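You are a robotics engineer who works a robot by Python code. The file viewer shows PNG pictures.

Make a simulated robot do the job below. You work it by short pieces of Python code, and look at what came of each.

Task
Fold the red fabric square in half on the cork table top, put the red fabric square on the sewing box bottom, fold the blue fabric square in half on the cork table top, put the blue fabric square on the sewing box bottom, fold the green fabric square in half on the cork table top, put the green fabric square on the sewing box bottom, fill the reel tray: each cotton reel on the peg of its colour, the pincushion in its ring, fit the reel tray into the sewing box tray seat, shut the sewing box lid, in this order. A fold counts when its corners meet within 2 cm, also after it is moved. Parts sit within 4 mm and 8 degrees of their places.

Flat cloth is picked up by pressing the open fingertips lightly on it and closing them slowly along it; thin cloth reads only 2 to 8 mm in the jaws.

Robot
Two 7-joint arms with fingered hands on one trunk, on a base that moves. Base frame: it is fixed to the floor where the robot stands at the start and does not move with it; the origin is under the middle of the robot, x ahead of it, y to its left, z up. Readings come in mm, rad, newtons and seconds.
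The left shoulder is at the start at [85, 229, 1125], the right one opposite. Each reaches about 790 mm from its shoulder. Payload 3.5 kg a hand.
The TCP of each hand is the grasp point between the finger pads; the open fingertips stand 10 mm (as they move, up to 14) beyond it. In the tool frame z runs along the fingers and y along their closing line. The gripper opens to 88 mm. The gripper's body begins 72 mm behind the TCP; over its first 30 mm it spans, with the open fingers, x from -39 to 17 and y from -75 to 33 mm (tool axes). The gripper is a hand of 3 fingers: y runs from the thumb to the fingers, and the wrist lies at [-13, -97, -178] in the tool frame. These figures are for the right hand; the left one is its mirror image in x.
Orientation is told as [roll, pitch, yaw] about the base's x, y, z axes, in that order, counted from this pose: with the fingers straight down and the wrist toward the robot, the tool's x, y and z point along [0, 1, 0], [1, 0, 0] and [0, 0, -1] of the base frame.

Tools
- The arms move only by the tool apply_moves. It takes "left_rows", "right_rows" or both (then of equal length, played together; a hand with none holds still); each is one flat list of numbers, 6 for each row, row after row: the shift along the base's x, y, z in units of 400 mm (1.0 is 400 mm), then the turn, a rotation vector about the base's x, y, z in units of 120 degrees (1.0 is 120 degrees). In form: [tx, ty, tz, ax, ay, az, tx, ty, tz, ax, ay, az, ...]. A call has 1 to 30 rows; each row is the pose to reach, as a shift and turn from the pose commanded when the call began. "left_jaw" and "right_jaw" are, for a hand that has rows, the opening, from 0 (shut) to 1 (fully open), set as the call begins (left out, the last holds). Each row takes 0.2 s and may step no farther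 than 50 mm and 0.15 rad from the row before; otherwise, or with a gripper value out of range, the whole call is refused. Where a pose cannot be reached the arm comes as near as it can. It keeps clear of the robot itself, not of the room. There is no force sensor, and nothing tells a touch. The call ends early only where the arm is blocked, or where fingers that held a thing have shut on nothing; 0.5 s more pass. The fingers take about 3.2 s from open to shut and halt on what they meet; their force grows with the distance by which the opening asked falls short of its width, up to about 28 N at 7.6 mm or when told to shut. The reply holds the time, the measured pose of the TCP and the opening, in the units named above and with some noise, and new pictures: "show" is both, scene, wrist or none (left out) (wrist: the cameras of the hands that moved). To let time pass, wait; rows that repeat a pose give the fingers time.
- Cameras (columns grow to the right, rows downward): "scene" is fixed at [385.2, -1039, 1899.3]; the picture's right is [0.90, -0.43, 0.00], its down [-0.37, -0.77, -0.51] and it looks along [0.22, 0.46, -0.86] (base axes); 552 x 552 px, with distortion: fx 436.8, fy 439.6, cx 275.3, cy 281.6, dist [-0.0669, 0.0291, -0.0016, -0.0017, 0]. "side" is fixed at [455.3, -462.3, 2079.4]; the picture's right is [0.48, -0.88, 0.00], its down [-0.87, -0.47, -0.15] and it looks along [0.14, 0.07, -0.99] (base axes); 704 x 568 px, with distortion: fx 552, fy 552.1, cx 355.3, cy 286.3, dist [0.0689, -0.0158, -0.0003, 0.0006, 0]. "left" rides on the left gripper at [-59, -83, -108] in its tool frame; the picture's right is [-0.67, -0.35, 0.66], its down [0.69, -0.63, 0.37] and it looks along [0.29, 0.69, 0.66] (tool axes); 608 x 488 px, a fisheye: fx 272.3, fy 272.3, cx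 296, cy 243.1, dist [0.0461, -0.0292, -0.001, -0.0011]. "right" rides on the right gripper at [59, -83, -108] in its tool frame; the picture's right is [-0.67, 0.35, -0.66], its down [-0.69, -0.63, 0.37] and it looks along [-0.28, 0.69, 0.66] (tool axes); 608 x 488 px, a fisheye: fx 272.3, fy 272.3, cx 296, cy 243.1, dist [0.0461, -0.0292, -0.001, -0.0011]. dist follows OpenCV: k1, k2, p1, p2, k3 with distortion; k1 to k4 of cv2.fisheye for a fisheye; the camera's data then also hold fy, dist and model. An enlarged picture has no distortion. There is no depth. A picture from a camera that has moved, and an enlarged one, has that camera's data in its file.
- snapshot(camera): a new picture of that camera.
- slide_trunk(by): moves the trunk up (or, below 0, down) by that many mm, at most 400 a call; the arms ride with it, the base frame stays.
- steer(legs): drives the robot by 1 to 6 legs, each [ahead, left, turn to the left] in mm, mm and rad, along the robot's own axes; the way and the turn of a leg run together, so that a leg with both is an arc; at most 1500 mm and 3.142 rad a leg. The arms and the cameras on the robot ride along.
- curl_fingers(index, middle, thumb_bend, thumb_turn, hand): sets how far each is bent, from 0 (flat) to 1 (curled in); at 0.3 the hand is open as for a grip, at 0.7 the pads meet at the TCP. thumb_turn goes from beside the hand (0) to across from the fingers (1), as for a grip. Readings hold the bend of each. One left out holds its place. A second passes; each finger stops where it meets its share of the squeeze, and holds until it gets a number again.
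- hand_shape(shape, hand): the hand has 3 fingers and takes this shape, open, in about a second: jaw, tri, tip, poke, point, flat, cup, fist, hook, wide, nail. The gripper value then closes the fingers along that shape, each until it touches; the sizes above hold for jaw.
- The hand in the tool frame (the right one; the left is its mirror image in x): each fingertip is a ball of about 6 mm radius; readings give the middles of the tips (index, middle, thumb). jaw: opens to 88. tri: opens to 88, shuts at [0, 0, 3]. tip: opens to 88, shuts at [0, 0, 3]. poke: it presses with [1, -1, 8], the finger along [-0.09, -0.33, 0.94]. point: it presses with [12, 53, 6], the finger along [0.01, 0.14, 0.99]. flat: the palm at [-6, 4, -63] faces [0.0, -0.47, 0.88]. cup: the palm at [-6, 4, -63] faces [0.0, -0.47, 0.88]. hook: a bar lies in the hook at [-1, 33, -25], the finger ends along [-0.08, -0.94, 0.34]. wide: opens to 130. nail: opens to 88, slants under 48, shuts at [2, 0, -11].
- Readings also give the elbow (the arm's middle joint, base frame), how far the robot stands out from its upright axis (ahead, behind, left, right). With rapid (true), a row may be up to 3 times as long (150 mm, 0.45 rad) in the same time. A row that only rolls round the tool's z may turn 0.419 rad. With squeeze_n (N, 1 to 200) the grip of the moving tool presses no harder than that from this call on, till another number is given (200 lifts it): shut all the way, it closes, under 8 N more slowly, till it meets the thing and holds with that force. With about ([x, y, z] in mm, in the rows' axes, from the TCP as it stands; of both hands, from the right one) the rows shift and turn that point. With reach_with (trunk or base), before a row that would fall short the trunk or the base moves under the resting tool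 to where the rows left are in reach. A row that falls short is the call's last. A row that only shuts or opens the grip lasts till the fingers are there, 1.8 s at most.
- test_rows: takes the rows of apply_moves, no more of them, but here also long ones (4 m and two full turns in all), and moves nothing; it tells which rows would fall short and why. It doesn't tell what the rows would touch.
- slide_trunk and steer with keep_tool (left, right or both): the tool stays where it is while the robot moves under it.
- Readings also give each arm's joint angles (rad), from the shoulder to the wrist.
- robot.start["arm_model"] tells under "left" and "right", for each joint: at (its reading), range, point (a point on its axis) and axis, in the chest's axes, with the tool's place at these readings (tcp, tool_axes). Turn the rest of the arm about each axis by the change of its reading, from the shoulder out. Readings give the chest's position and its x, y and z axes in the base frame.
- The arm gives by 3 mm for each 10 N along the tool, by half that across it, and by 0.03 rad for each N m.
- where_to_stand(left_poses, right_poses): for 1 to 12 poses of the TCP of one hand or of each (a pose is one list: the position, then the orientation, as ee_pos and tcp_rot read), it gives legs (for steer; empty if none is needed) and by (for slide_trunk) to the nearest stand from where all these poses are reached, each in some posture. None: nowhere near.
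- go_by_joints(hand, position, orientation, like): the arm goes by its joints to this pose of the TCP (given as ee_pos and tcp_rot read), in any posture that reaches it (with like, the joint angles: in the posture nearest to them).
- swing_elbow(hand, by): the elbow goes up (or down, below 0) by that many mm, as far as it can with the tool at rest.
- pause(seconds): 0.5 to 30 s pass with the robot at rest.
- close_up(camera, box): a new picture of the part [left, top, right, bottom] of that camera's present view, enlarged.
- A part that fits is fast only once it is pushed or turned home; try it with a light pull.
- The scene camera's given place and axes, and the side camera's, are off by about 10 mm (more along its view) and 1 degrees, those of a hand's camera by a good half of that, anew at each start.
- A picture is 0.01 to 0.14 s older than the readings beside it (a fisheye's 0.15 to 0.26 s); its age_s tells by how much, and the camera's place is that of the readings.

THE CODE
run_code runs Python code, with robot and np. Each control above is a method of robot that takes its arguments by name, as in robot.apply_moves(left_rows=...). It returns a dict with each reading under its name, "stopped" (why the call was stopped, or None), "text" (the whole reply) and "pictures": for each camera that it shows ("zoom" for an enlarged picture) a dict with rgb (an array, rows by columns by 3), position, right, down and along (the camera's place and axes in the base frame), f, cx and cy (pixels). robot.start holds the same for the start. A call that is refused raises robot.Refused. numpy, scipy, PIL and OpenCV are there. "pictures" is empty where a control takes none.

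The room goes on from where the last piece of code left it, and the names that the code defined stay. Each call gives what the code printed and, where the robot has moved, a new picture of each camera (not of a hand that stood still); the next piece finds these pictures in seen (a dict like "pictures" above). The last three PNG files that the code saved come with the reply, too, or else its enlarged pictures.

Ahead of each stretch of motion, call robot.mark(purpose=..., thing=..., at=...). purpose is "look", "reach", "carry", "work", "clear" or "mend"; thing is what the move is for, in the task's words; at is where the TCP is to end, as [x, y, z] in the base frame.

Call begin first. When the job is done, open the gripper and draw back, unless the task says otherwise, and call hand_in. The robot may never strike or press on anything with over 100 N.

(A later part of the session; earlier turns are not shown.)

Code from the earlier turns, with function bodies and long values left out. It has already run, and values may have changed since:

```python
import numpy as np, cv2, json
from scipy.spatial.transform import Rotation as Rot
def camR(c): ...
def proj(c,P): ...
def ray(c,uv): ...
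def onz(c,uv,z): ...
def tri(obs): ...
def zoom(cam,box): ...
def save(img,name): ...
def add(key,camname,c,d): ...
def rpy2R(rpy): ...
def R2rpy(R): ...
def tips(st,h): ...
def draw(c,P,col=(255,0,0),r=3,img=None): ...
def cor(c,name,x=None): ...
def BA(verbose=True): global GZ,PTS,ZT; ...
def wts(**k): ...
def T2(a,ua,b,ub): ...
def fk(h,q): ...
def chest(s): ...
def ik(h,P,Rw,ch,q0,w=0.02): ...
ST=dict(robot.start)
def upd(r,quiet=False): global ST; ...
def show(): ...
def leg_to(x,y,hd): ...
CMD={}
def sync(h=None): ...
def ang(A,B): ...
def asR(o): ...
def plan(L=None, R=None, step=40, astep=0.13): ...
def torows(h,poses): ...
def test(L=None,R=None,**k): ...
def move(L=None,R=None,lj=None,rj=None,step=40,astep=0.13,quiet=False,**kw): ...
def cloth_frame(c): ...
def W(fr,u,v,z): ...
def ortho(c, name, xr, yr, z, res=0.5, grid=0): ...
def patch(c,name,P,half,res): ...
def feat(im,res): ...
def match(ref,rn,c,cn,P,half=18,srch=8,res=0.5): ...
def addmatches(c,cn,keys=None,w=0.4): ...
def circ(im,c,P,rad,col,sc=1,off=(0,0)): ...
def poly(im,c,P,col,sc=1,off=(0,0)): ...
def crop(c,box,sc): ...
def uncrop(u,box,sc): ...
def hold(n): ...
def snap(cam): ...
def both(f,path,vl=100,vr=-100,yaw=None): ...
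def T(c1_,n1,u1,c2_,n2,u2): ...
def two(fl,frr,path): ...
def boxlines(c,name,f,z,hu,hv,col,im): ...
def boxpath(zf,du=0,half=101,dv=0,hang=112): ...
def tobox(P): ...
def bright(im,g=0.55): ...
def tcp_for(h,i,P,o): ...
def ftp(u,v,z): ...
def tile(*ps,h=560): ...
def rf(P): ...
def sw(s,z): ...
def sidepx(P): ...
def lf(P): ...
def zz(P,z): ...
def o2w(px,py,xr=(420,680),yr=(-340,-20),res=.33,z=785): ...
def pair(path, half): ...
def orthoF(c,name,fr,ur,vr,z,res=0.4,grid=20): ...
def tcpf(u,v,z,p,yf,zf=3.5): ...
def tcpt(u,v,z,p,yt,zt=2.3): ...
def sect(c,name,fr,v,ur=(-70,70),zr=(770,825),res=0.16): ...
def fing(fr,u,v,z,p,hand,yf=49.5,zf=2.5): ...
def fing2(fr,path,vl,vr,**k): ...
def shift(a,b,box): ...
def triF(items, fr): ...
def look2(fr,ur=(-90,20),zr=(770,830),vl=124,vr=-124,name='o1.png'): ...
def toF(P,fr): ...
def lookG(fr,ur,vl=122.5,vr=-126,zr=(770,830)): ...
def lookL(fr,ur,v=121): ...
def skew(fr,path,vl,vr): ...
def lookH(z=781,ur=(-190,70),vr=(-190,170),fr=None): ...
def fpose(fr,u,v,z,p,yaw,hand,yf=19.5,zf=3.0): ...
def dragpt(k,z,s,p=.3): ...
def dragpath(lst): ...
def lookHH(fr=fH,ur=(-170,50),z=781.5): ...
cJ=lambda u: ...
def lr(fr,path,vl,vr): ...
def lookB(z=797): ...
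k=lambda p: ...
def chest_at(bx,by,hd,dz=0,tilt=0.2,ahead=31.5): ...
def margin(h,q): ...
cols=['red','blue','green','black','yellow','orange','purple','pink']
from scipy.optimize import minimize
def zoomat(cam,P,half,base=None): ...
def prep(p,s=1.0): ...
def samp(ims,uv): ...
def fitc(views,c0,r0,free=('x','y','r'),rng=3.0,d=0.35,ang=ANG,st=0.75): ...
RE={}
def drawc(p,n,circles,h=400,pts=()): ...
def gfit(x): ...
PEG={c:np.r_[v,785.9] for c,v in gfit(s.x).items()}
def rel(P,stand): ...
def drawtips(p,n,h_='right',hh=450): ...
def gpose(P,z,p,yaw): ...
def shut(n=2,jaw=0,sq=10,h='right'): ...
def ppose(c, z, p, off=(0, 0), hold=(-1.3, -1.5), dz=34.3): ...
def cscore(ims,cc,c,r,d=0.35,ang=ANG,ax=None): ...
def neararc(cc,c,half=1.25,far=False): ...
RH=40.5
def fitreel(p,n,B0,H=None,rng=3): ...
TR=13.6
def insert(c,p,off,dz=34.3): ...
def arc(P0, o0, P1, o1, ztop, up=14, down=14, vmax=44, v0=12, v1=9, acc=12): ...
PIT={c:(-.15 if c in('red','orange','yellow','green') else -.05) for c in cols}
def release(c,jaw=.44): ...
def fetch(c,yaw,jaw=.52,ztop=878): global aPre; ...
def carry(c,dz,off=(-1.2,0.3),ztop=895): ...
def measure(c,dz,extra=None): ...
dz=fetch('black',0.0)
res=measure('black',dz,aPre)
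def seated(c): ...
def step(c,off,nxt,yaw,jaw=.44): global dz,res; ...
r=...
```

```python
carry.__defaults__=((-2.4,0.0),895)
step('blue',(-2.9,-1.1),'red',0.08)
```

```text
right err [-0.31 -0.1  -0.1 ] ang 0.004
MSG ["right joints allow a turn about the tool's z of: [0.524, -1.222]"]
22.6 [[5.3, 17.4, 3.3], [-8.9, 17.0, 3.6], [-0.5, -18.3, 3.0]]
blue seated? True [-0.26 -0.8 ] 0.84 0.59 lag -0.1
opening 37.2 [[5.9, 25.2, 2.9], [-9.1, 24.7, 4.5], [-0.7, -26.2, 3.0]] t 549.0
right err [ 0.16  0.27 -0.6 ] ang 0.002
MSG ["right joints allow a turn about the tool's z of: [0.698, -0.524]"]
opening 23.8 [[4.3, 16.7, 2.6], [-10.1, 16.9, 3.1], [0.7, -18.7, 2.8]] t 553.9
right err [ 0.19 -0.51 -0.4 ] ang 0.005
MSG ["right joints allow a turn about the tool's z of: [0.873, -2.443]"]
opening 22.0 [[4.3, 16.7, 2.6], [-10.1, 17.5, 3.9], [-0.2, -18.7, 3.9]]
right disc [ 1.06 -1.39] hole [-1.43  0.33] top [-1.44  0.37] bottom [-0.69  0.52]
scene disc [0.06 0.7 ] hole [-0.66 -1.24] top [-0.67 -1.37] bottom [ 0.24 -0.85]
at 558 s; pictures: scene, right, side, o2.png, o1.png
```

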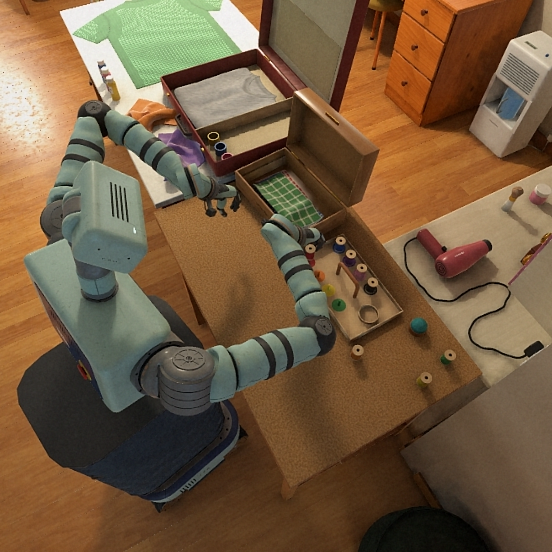

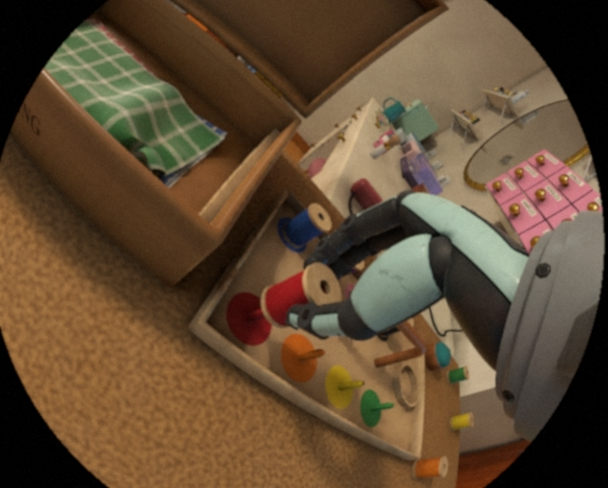

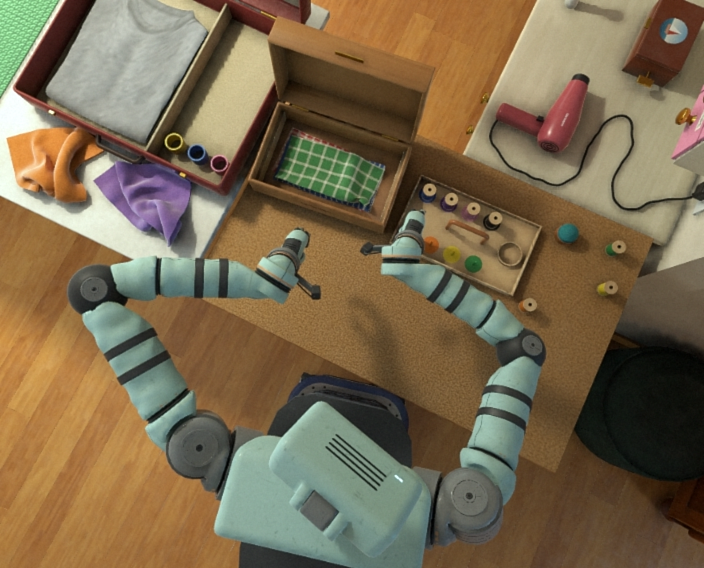

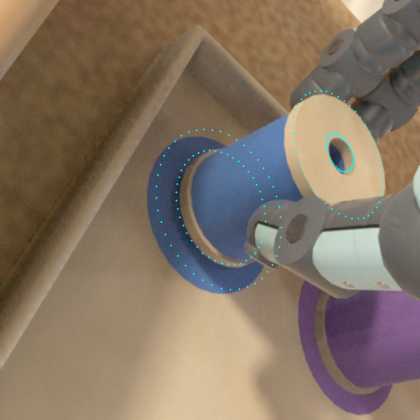

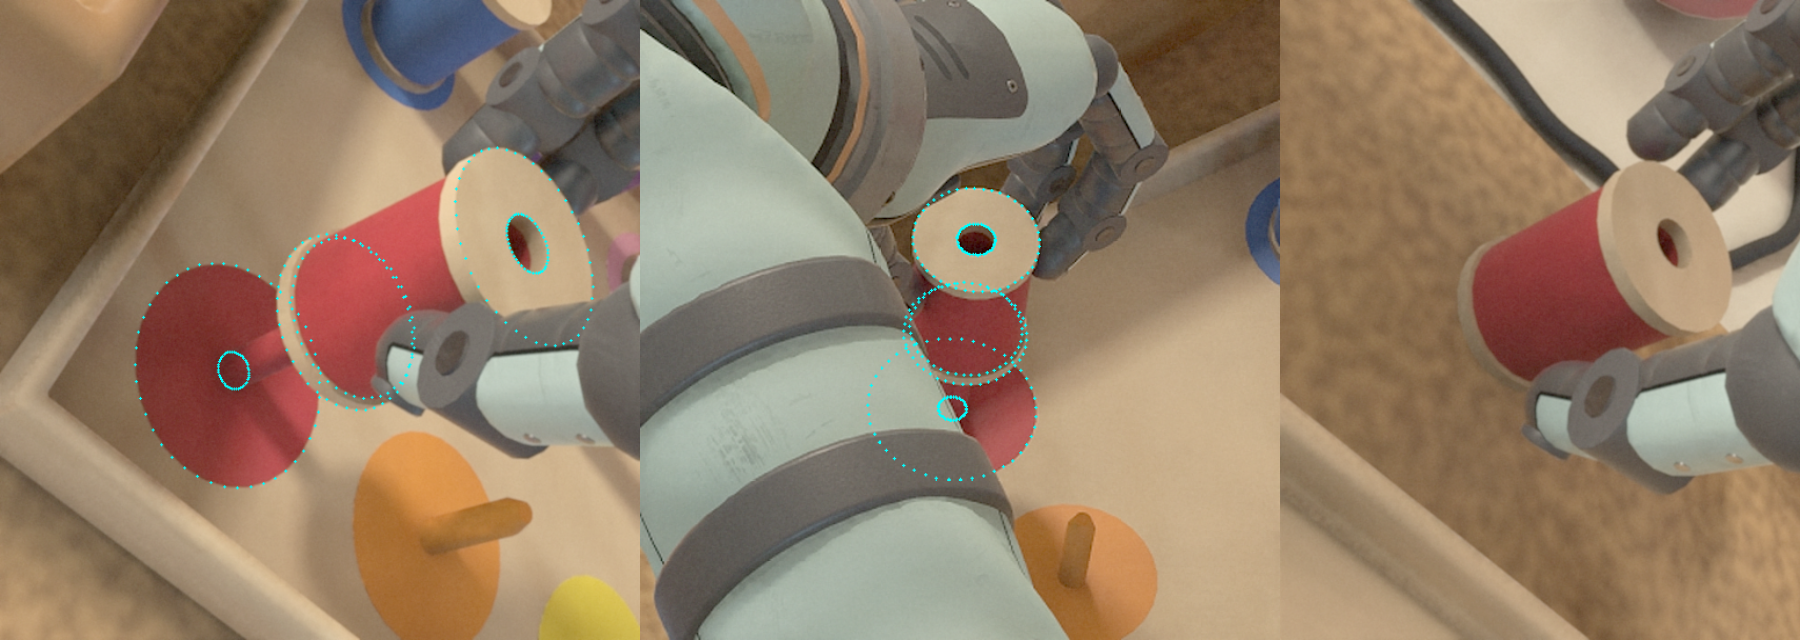

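```python
step('red',(-2.3,0.0),'orange',0.1)
```

```text
right err [-0.11 -0.71  0.  ] ang 0.005
MSG ["right joints allow a turn about the tool's z of: [1.396, -2.443]"]
22.0 [[4.3, 16.7, 2.6], [-10.1, 17.5, 3.9], [-0.2, -18.7, 3.9]]
red seated? True [-0.04 -1.49] 0.87 0.5 lag 0.0
opening 35.7 [[5.0, 24.8, 3.2], [-10.1, 25.0, 4.4], [0.7, -25.9, 3.5]] t 560.7
right err [ 0.18 -1.92 -0.7 ] ang 0.003
MSG ["right joints allow a turn about the tool's z of: [1.047, -0.524]"]
opening 22.2 [[4.6, 16.8, 4.7], [-9.4, 16.1, 2.7], [1.0, -19.1, 2.1]] t 566.3
right err [-0.3  -0.05  0.2 ] ang 0.006
MSG ["right joints allow a turn about the tool's z of: [0.698, -2.793]"]
opening 20.5 [[4.5, 16.1, 3.1], [-9.6, 16.1, 3.4], [-0.7, -18.6, 2.9]]
right disc [-0.14 -1.11] hole [-1.65  2.78] top [-1.62  2.91] bottom [-0.73  2.61]
scene disc [-0.09  0.66] hole [-1.47  0.95] top [-1.48  0.84] bottom [0.31 2.84]
at 570 s; pictures: scene, right, side, o2.png, o1.png
```

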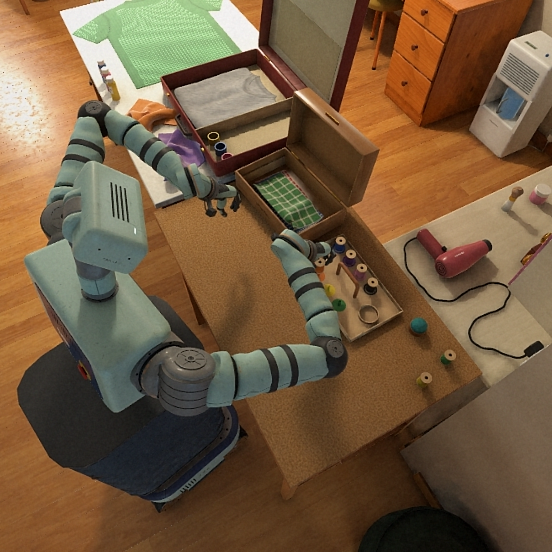

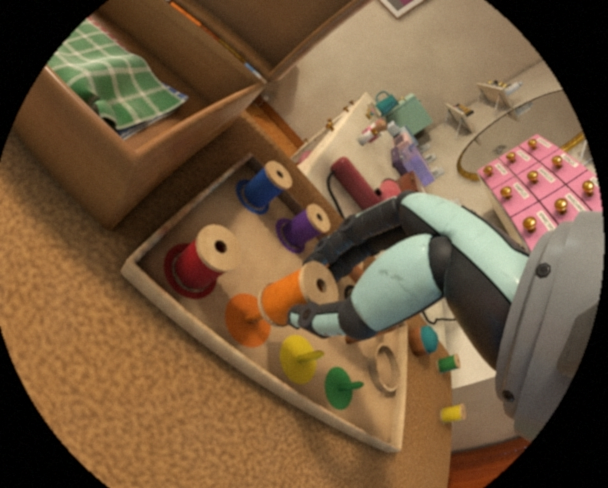

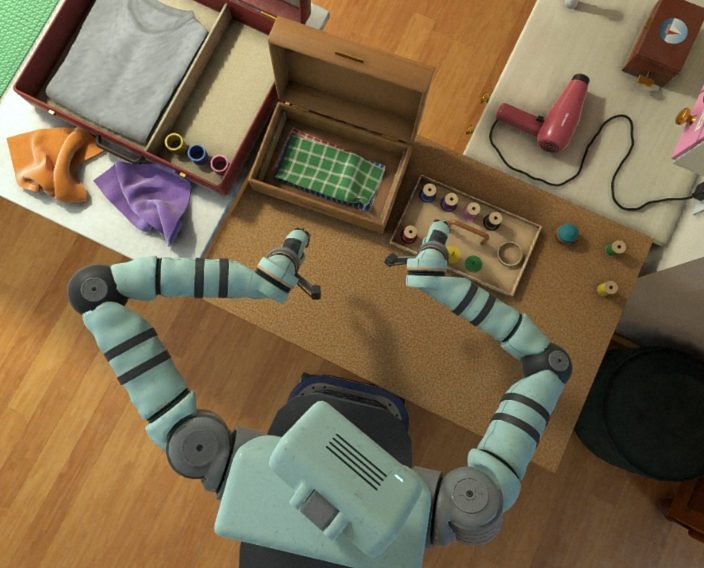

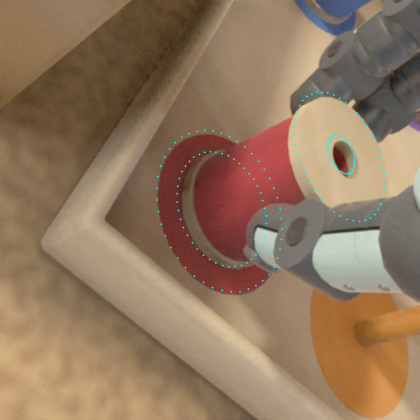

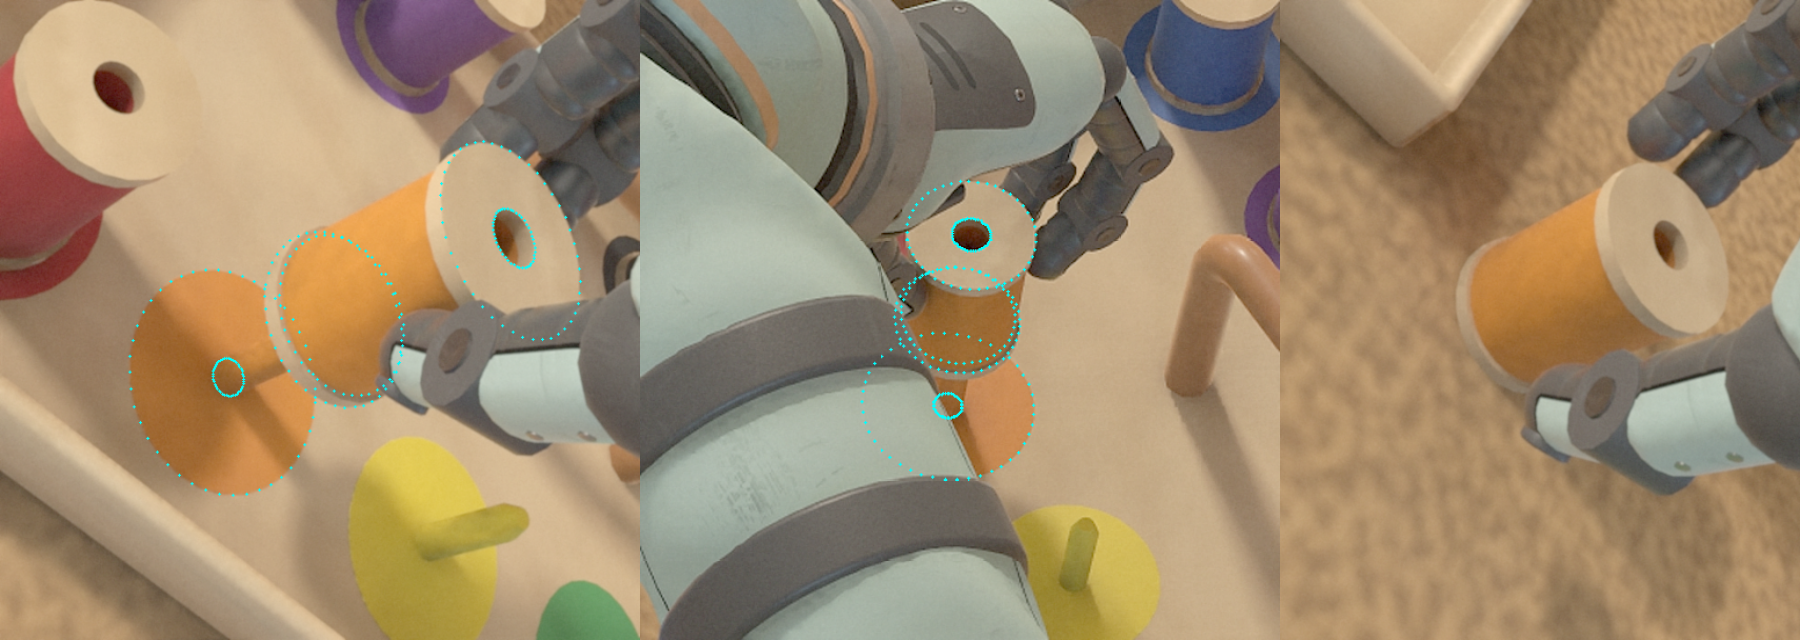

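```python
carry.__defaults__=((-2.0,-0.4),895)
step('orange',(-1.5,-2.1),'yellow',-0.05)
```

```text
right err [ 0.2  -0.35 -0.2 ] ang 0.004
MSG ["right joints allow a turn about the tool's z of: [0.873, -2.793]"]
21.5 [[5.2, 16.7, 2.0], [-9.6, 16.1, 3.4], [0.2, -18.0, 2.4]]
orange seated? True [ 0.12 -0.75] 0.8 0.52 lag -0.2
opening 37.2 [[5.4, 24.6, 3.8], [-8.7, 24.9, 2.9], [-0.8, -26.3, 3.8]] t 572.9
right err [ 0.17 -0.52 -0.2 ] ang 0.004
MSG ["right joints allow a turn about the tool's z of: [1.745, -0.175]"]
opening 21.5 [[5.8, 14.2, 2.6], [-9.5, 17.3, 3.5], [0.3, -18.8, 2.3]] t 578.5
right err [-0.33 -0.29  0.3 ] ang 0.003
MSG ["right joints allow a turn about the tool's z of: [0.698, -5.236]"]
opening 19.9 [[5.3, 12.8, 3.5], [-9.9, 15.9, 2.4], [0.5, -18.1, 3.4]]
right disc [ 0.43 -1.57] hole [-1.92 -2.48] top [-1.36 -2.38] bottom [-0.7  -1.66]
scene disc [0.07 0.37] hole [-1.86 -3.6 ] top [-1.87 -3.84] bottom [-0.7  -2.66]
at 582 s; pictures: scene, right, side, o2.png, o1.png
```

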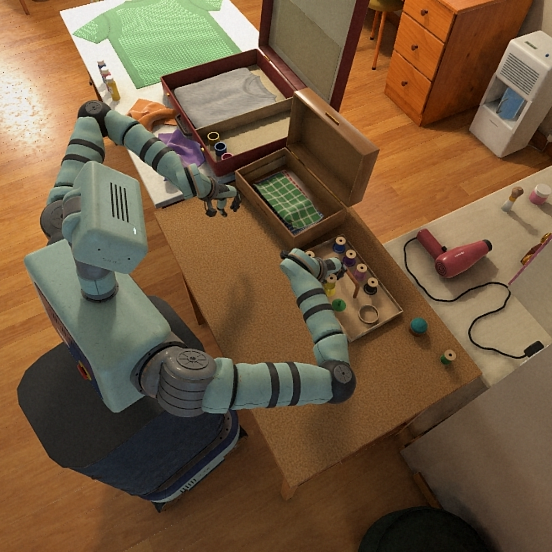

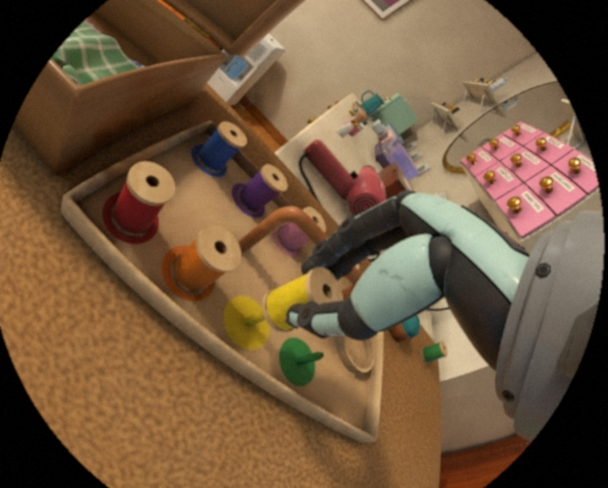

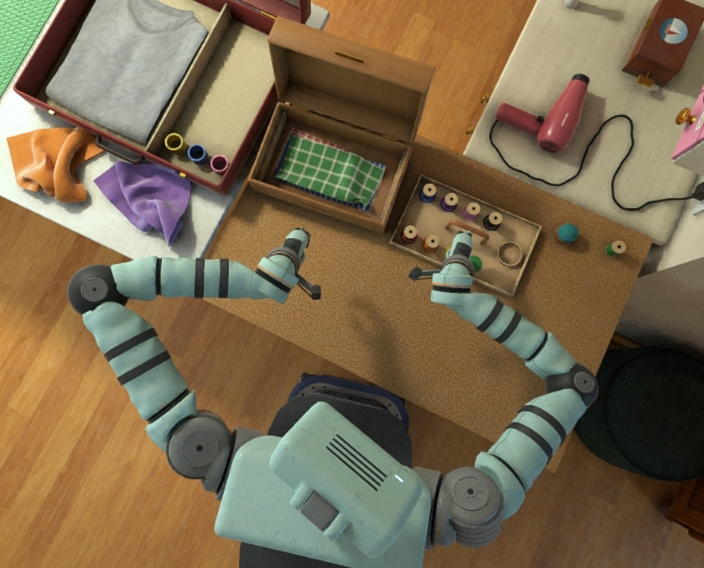

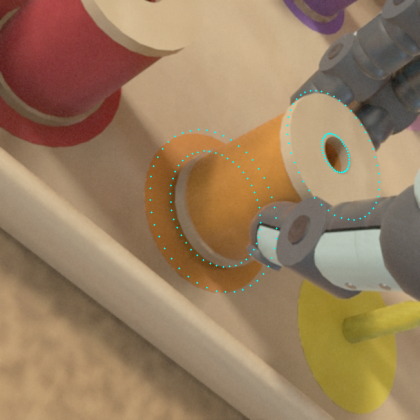

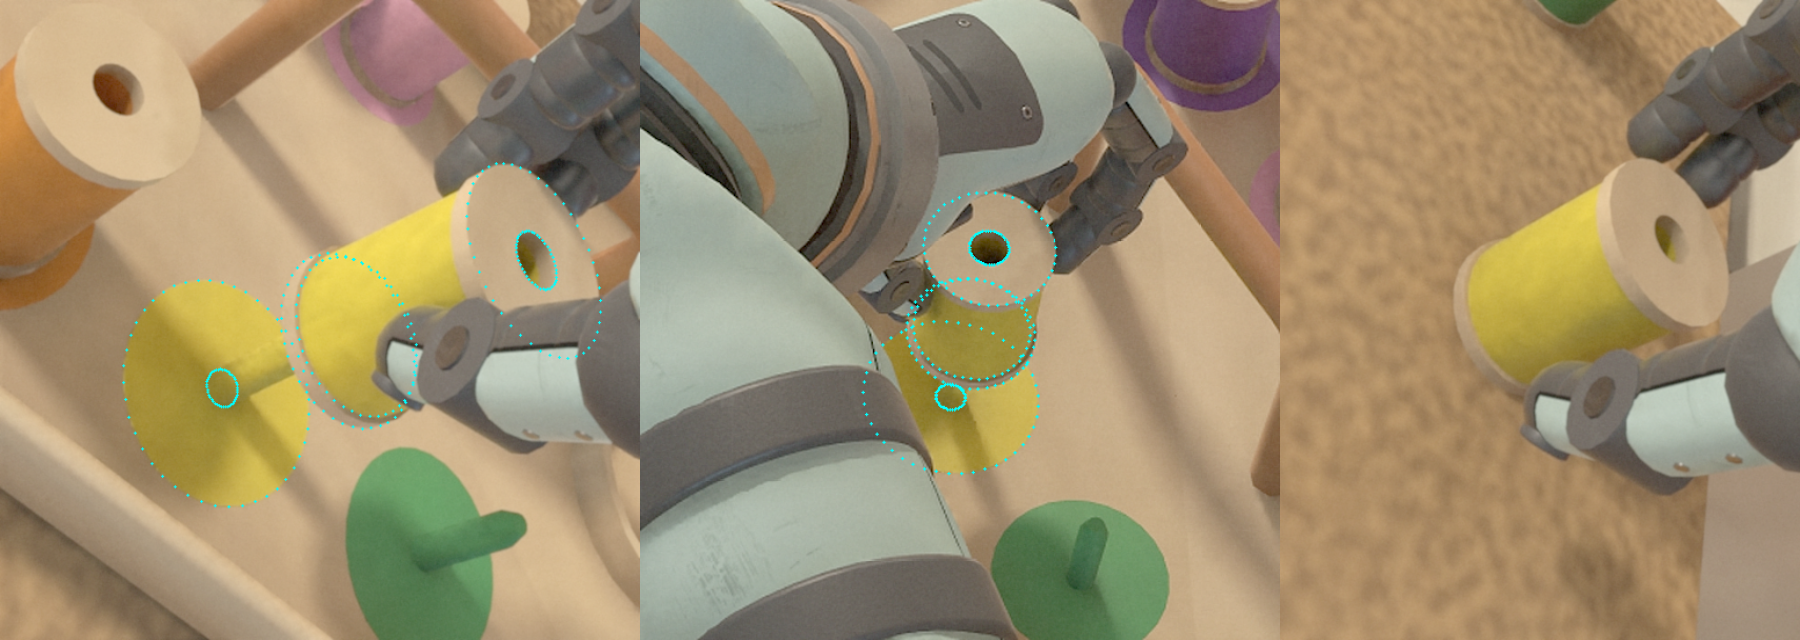

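```python
carry.__defaults__=((-1.6,0.0),895)
step('yellow',(-1.1,1.8),'green',-0.03,jaw=.41)
```

```text
right err [-0.13 -0.29  0.2 ] ang 0.004
MSG ["right joints allow a turn about the tool's z of: [0.873, -5.236]"]
19.9 [[5.3, 12.8, 3.5], [-9.9, 15.9, 2.4], [0.5, -18.1, 3.4]]
yellow seated? False [ 0.97 -2.1 ] 0.73 0.47 lag 0.2
at 584 s; pictures: scene, right, side, o2.png
```

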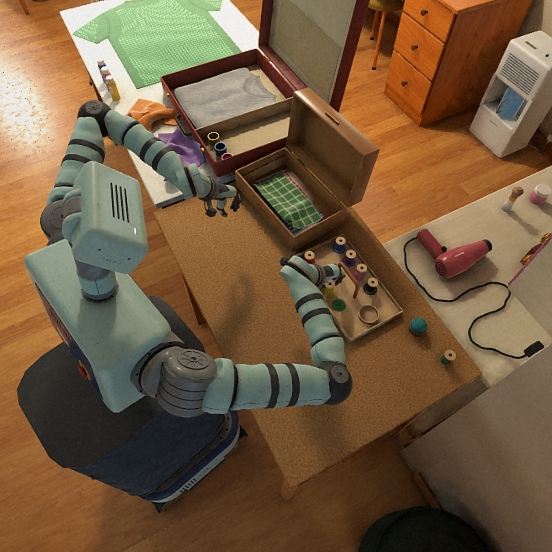

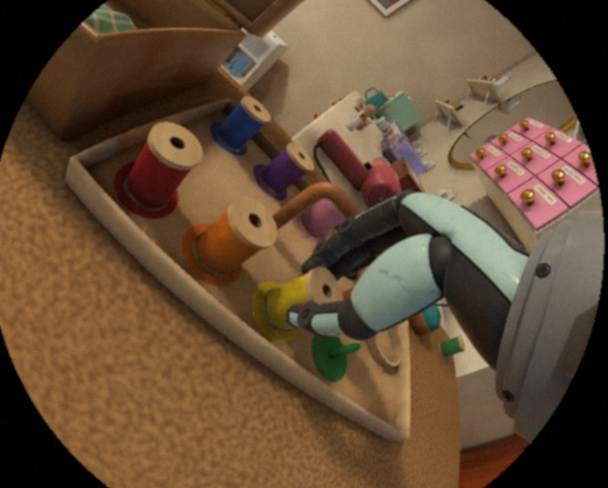

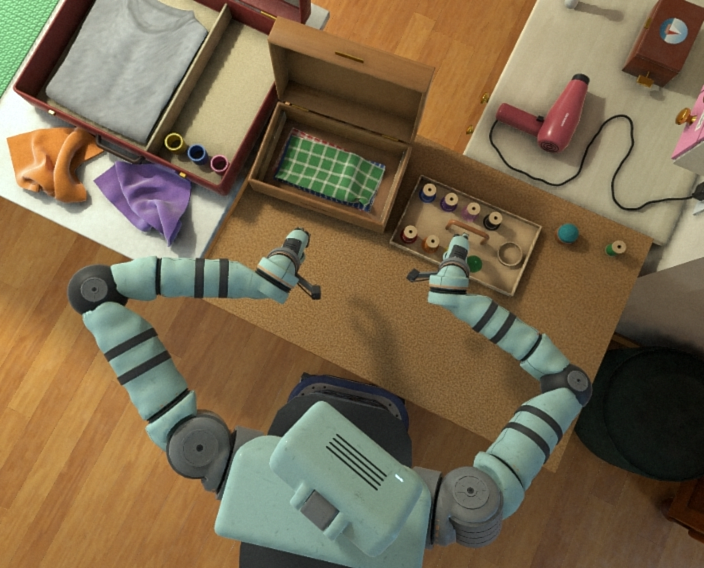

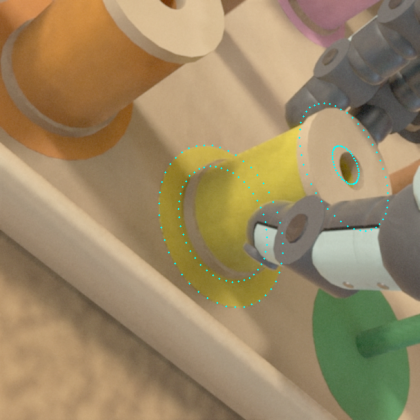

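```python
release('yellow',.41)
dz=fetch('green',-0.03)
if 17<ST['right_opening']<27:
    carry('green',dz); res=measure('green',dz,aPre)
```

```text
opening 35.0 [[5.3, 23.6, 3.6], [-9.5, 24.1, 2.9], [-0.2, -25.3, 3.0]] t 585.3
right err [-0.25  0.4   0.  ] ang 0.003
MSG ["right joints allow a turn about the tool's z of: [1.222, 0.0]"]
opening 24.1 [[5.2, 16.1, 3.1], [-9.6, 16.6, 2.6], [1.0, -17.5, 2.0]] t 590.9
right err [ 0.07  0.37 -0.1 ] ang 0.002
MSG ["right joints allow a turn about the tool's z of: [0.698, -5.236]"]
opening 22.0 [[5.6, 15.1, 2.8], [-9.6, 16.6, 2.6], [0.7, -17.8, 2.0]]
right disc [ 0.3  -0.75] hole [ 0.08 -2.13] top [ 1.25 -2.05] bottom [ 1.91 -0.63]
scene disc [0.12 0.52] hole [-0.35 -1.9 ] top [-0.42 -2.35] bottom [ 1.75 -0.63]
at 595 s; pictures: scene, right, side, o1.png
```

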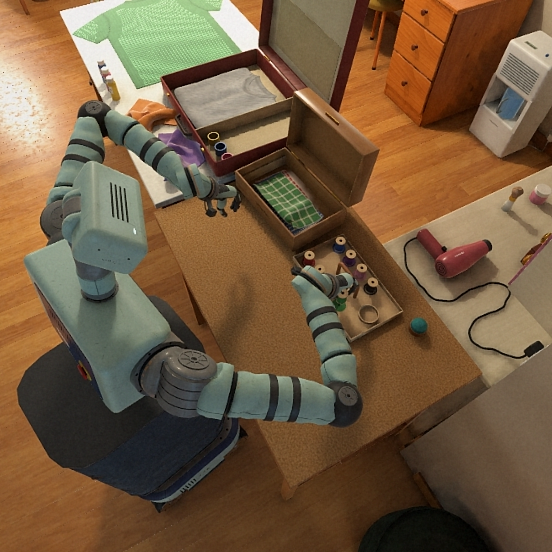

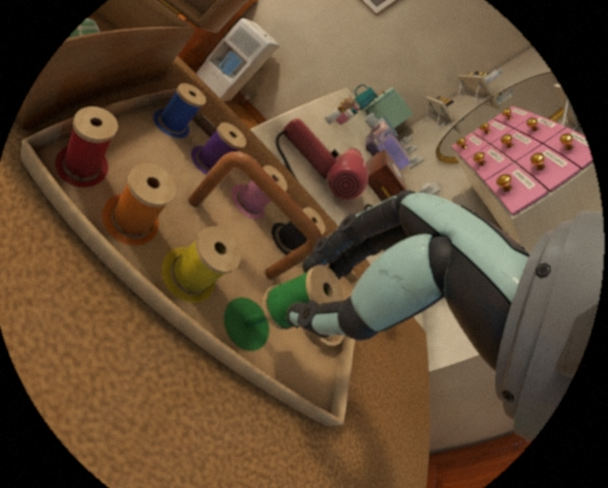

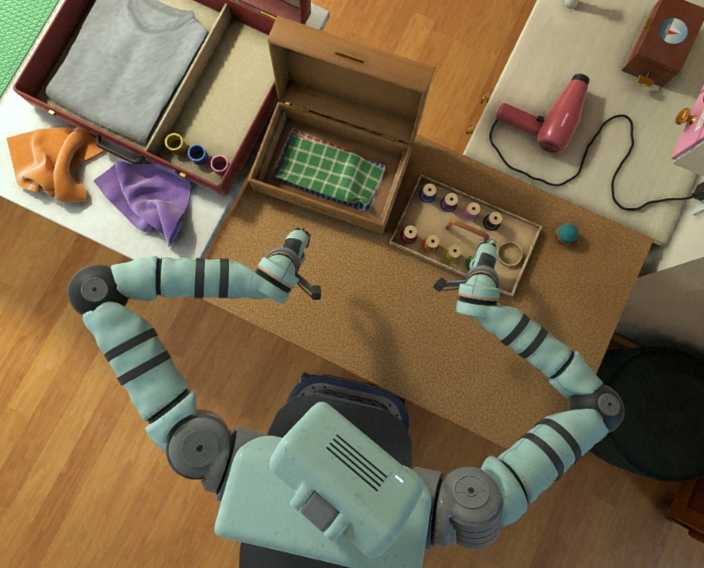

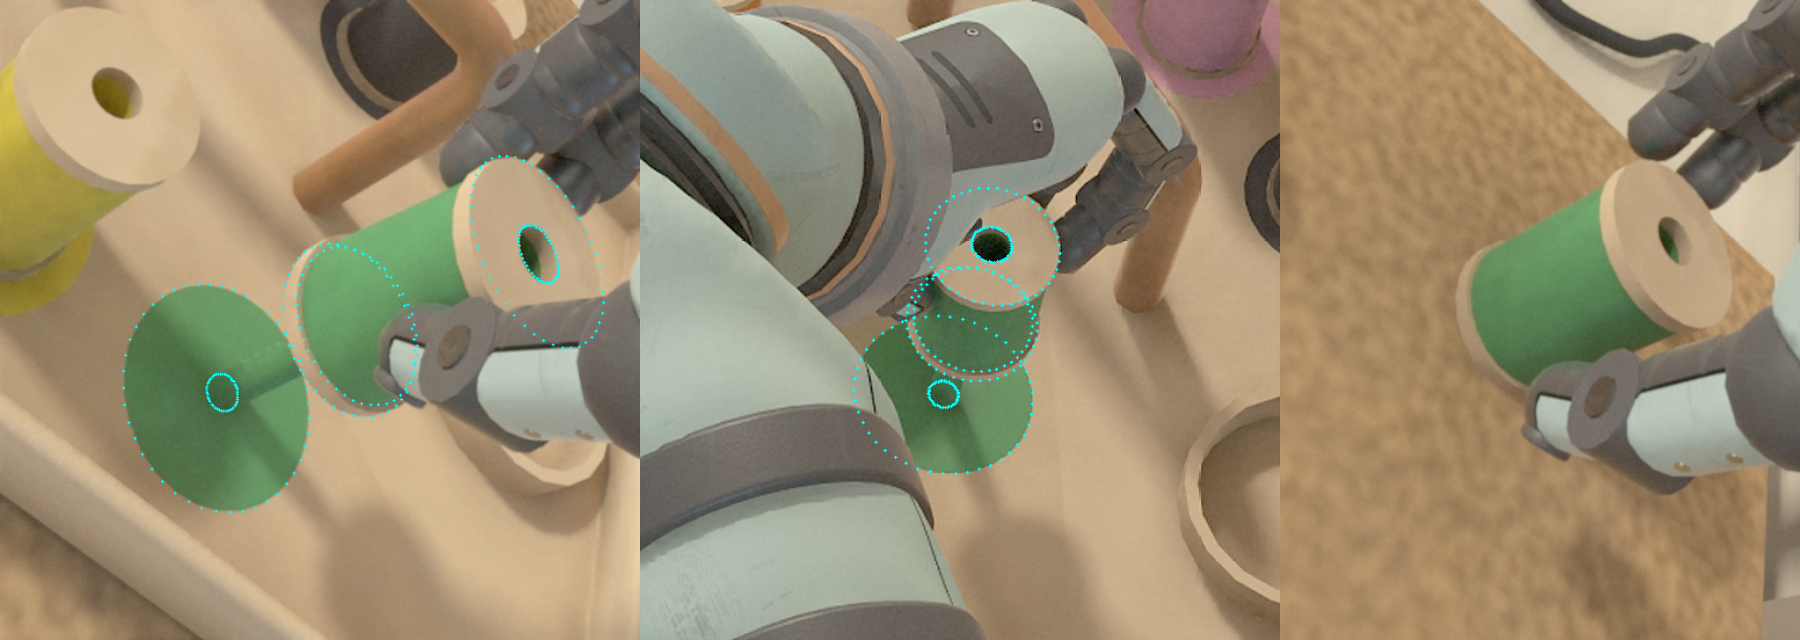

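```python
insert('green',PIT['green'],(-3.0,0.8),dz); seated('green')
pin=PTS['pin']; a=zoomat('side',pin,22); b=zoomat('scene',pin,20); c_=zoomat('side',PTS['ring'],22); d_=zoomat('scene',PTS['ring'],20)
pb_=np.array([pin[0],pin[1],779.2])
save(np.hstack([drawc(p,n,[(pb_,23),(pb_+[0,0,20],23)],450,[pb_+[0,0,40]]) for p,n in ((a,'side'),(b,'scene'))]+[drawc(p,n,[(PTS['ring'],25),(PTS['ring'],28)],450) for p,n in ((c_,'side'),(d_,'scene'))]),'o1.png')
```

```text
right err [-0.33 -0.13  0.2 ] ang 0.002
MSG ["right joints allow a turn about the tool's z of: [0.873, -1.047]"]
22.2 [[5.6, 15.1, 2.8], [-9.6, 16.6, 2.6], [0.7, -17.8, 2.0]]
green seated? False [ 0.81 -3.14] 0.78 0.53 lag 0.2
at 596 s; pictures: scene, right, side, o2.png, o1.png
```

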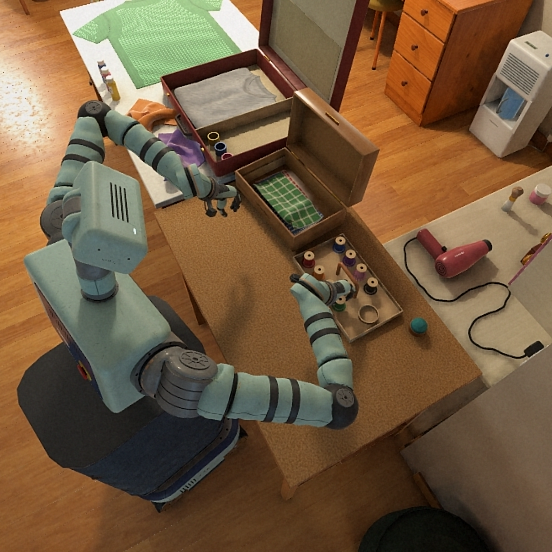

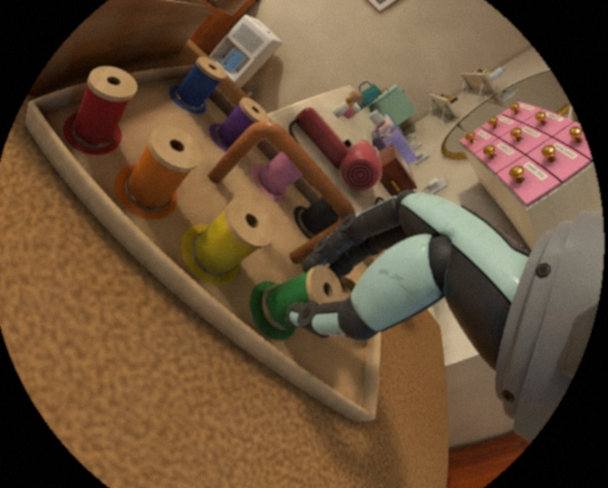

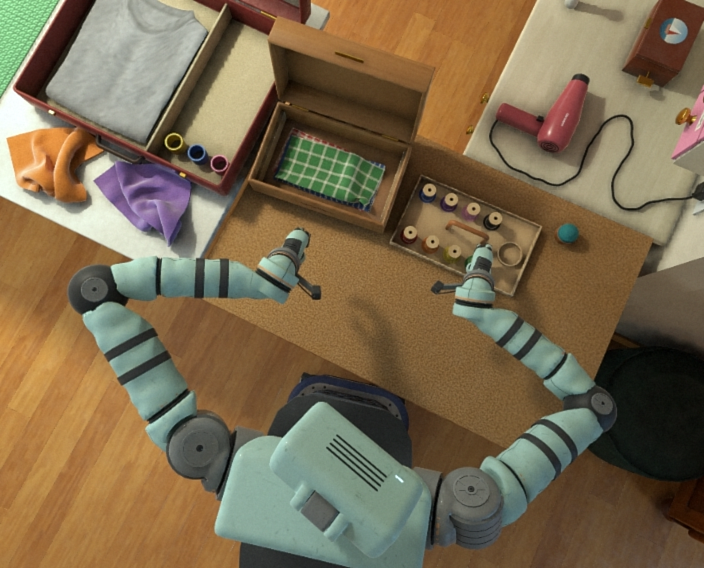

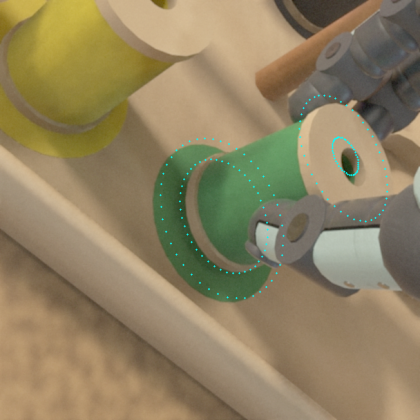

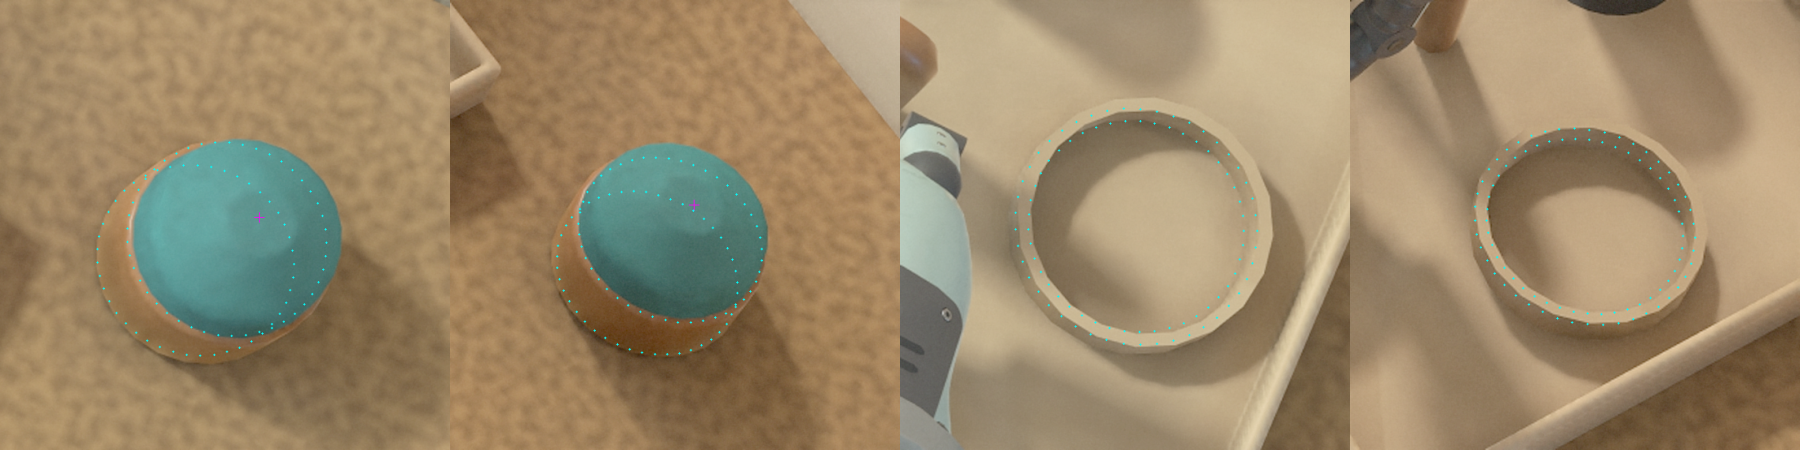

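```python
def fitarc(views,c0,r0,half=1.3,far=False,free=('x','y','z','r'),d=.35):
    V_=[(prep(p),cor(p,n)) for p,n in views]; c0=np.array(c0,float)
    def un(x):
        q=dict(zip(free,x)); return c0+[q.get('x',0),q.get('y',0),q.get('z',0)], r0+q.get('r',0)
    def f(x,dd): 
        c,r=un(x); return -sum(cscore(i,cc,c,r,dd,neararc(cc,c,half,far)) for i,cc in V_)/len(V_)
    x=np.zeros(len(free))
    for dd in (1.2,.6,d):
        x=minimize(f,x,args=(dd,),method='Nelder-Mead',options=dict(initial_simplex=np.vstack([x,x+dd*np.eye(len(free))]),xatol=.03,fatol=1e-4)).x
    return (*un(x),-f(x,d))
vw=[(a,'side'),(b,'scene')]
cb,rb,s_=fitarc(vw,[972,-746.5,779.2],24.5,half=1.45,free=('x','y','r')); print('base bottom',cb,rb,s_)
ct,rt,s_=fitarc(vw,[cb[0],cb[1],802],24,half=1.4,free=('z','r')); print('dome edge',ct,rt,s_)
vr=[(c_,'side'),(d_,'scene')]
ci,ri,s_=fitarc(vr,[866,-650,795.5],26.5,half=3.1); print('ring in',ci,ri,s_)
co,ro,s_=fitarc(vr,ci,29.5,half=3.1,free=('r',)); print('ring out',co,ro,s_)
save(np.hstack([drawc(p,n,[(cb,rb),(ct,rt)],450) for p,n in vw]+[drawc(p,n,[(ci,ri),(co,ro)],450) for p,n in vr]),'o1.png')
```

```text
base bottom [ 969.92 -746.    779.2 ] 23.41904548939964 0.5037325540293425
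dome edge [ 969.92 -746.    803.13] 22.79926953315735 0.9019064140796698
ring in [ 865.17 -650.3   796.99] 26.27346194733648 0.7854239909063587
ring out [ 865.17 -650.3   796.99] 29.3875 0.6800582217836932
at 596 s; pictures: o1.png
```

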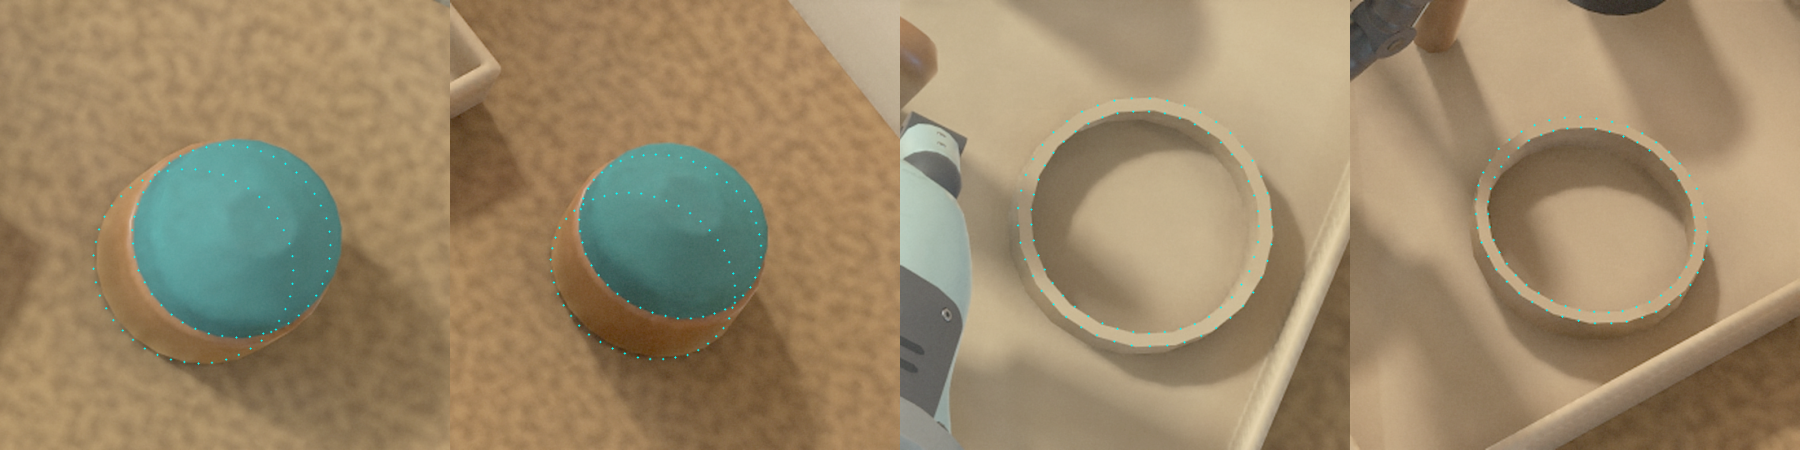

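```python
release('green',.41)
PIN=np.array([971.5,-746.3,779.2])
P,o_=gpose(PIN,846,0,0.02)
robot.mark(purpose="reach", thing="pincushion", at=[float(P[0]),float(P[1]),802.5])
move(R=arc(*CMD['right'],P,o_,880,up=30,down=6,v0=16,v1=14),rj=.74,quiet=True)
a1=zoomat('right',PIN+[0,0,18],55); a2=zoomat('scene',PIN+[0,0,25],24)
cb,rb,s_=fitarc([(a1,'right')],PIN,24,half=1.4,free=('x','y','r')); print('base bottom',cb,rb,s_)
ct,rt,s_=fitarc([(a1,'right')],[cb[0],cb[1],804],23.5,half=1.3,free=('z','r')); print('dome edge',ct,rt,s_)
a3=zoom('scene',[285,228,405,348])
save(np.hstack([drawc(a1,'right',[(PIN,24),(PIN+[0,0,25],24)],600),drawc(a1,'right',[(cb,rb),(ct,rt)],600),tile(a3,h=600)]),'o1.png')
```

```text
opening 34.6 [[5.9, 23.4, 3.4], [-9.3, 24.5, 2.6], [0.3, -24.5, 2.7]] t 597.4
right err [-0.17  0.1  -0.1 ] ang 0.002
MSG ["right joints allow a turn about the tool's z of: [1.222, -0.873]"]
base bottom [ 969.91 -746.63  779.2 ] 24.17604463136013 0.5337157695139989
dome edge [ 969.91 -746.63  800.85] 22.933396577835083 0.9635358999520076
at 601 s; pictures: scene, right, side, o1.png
```

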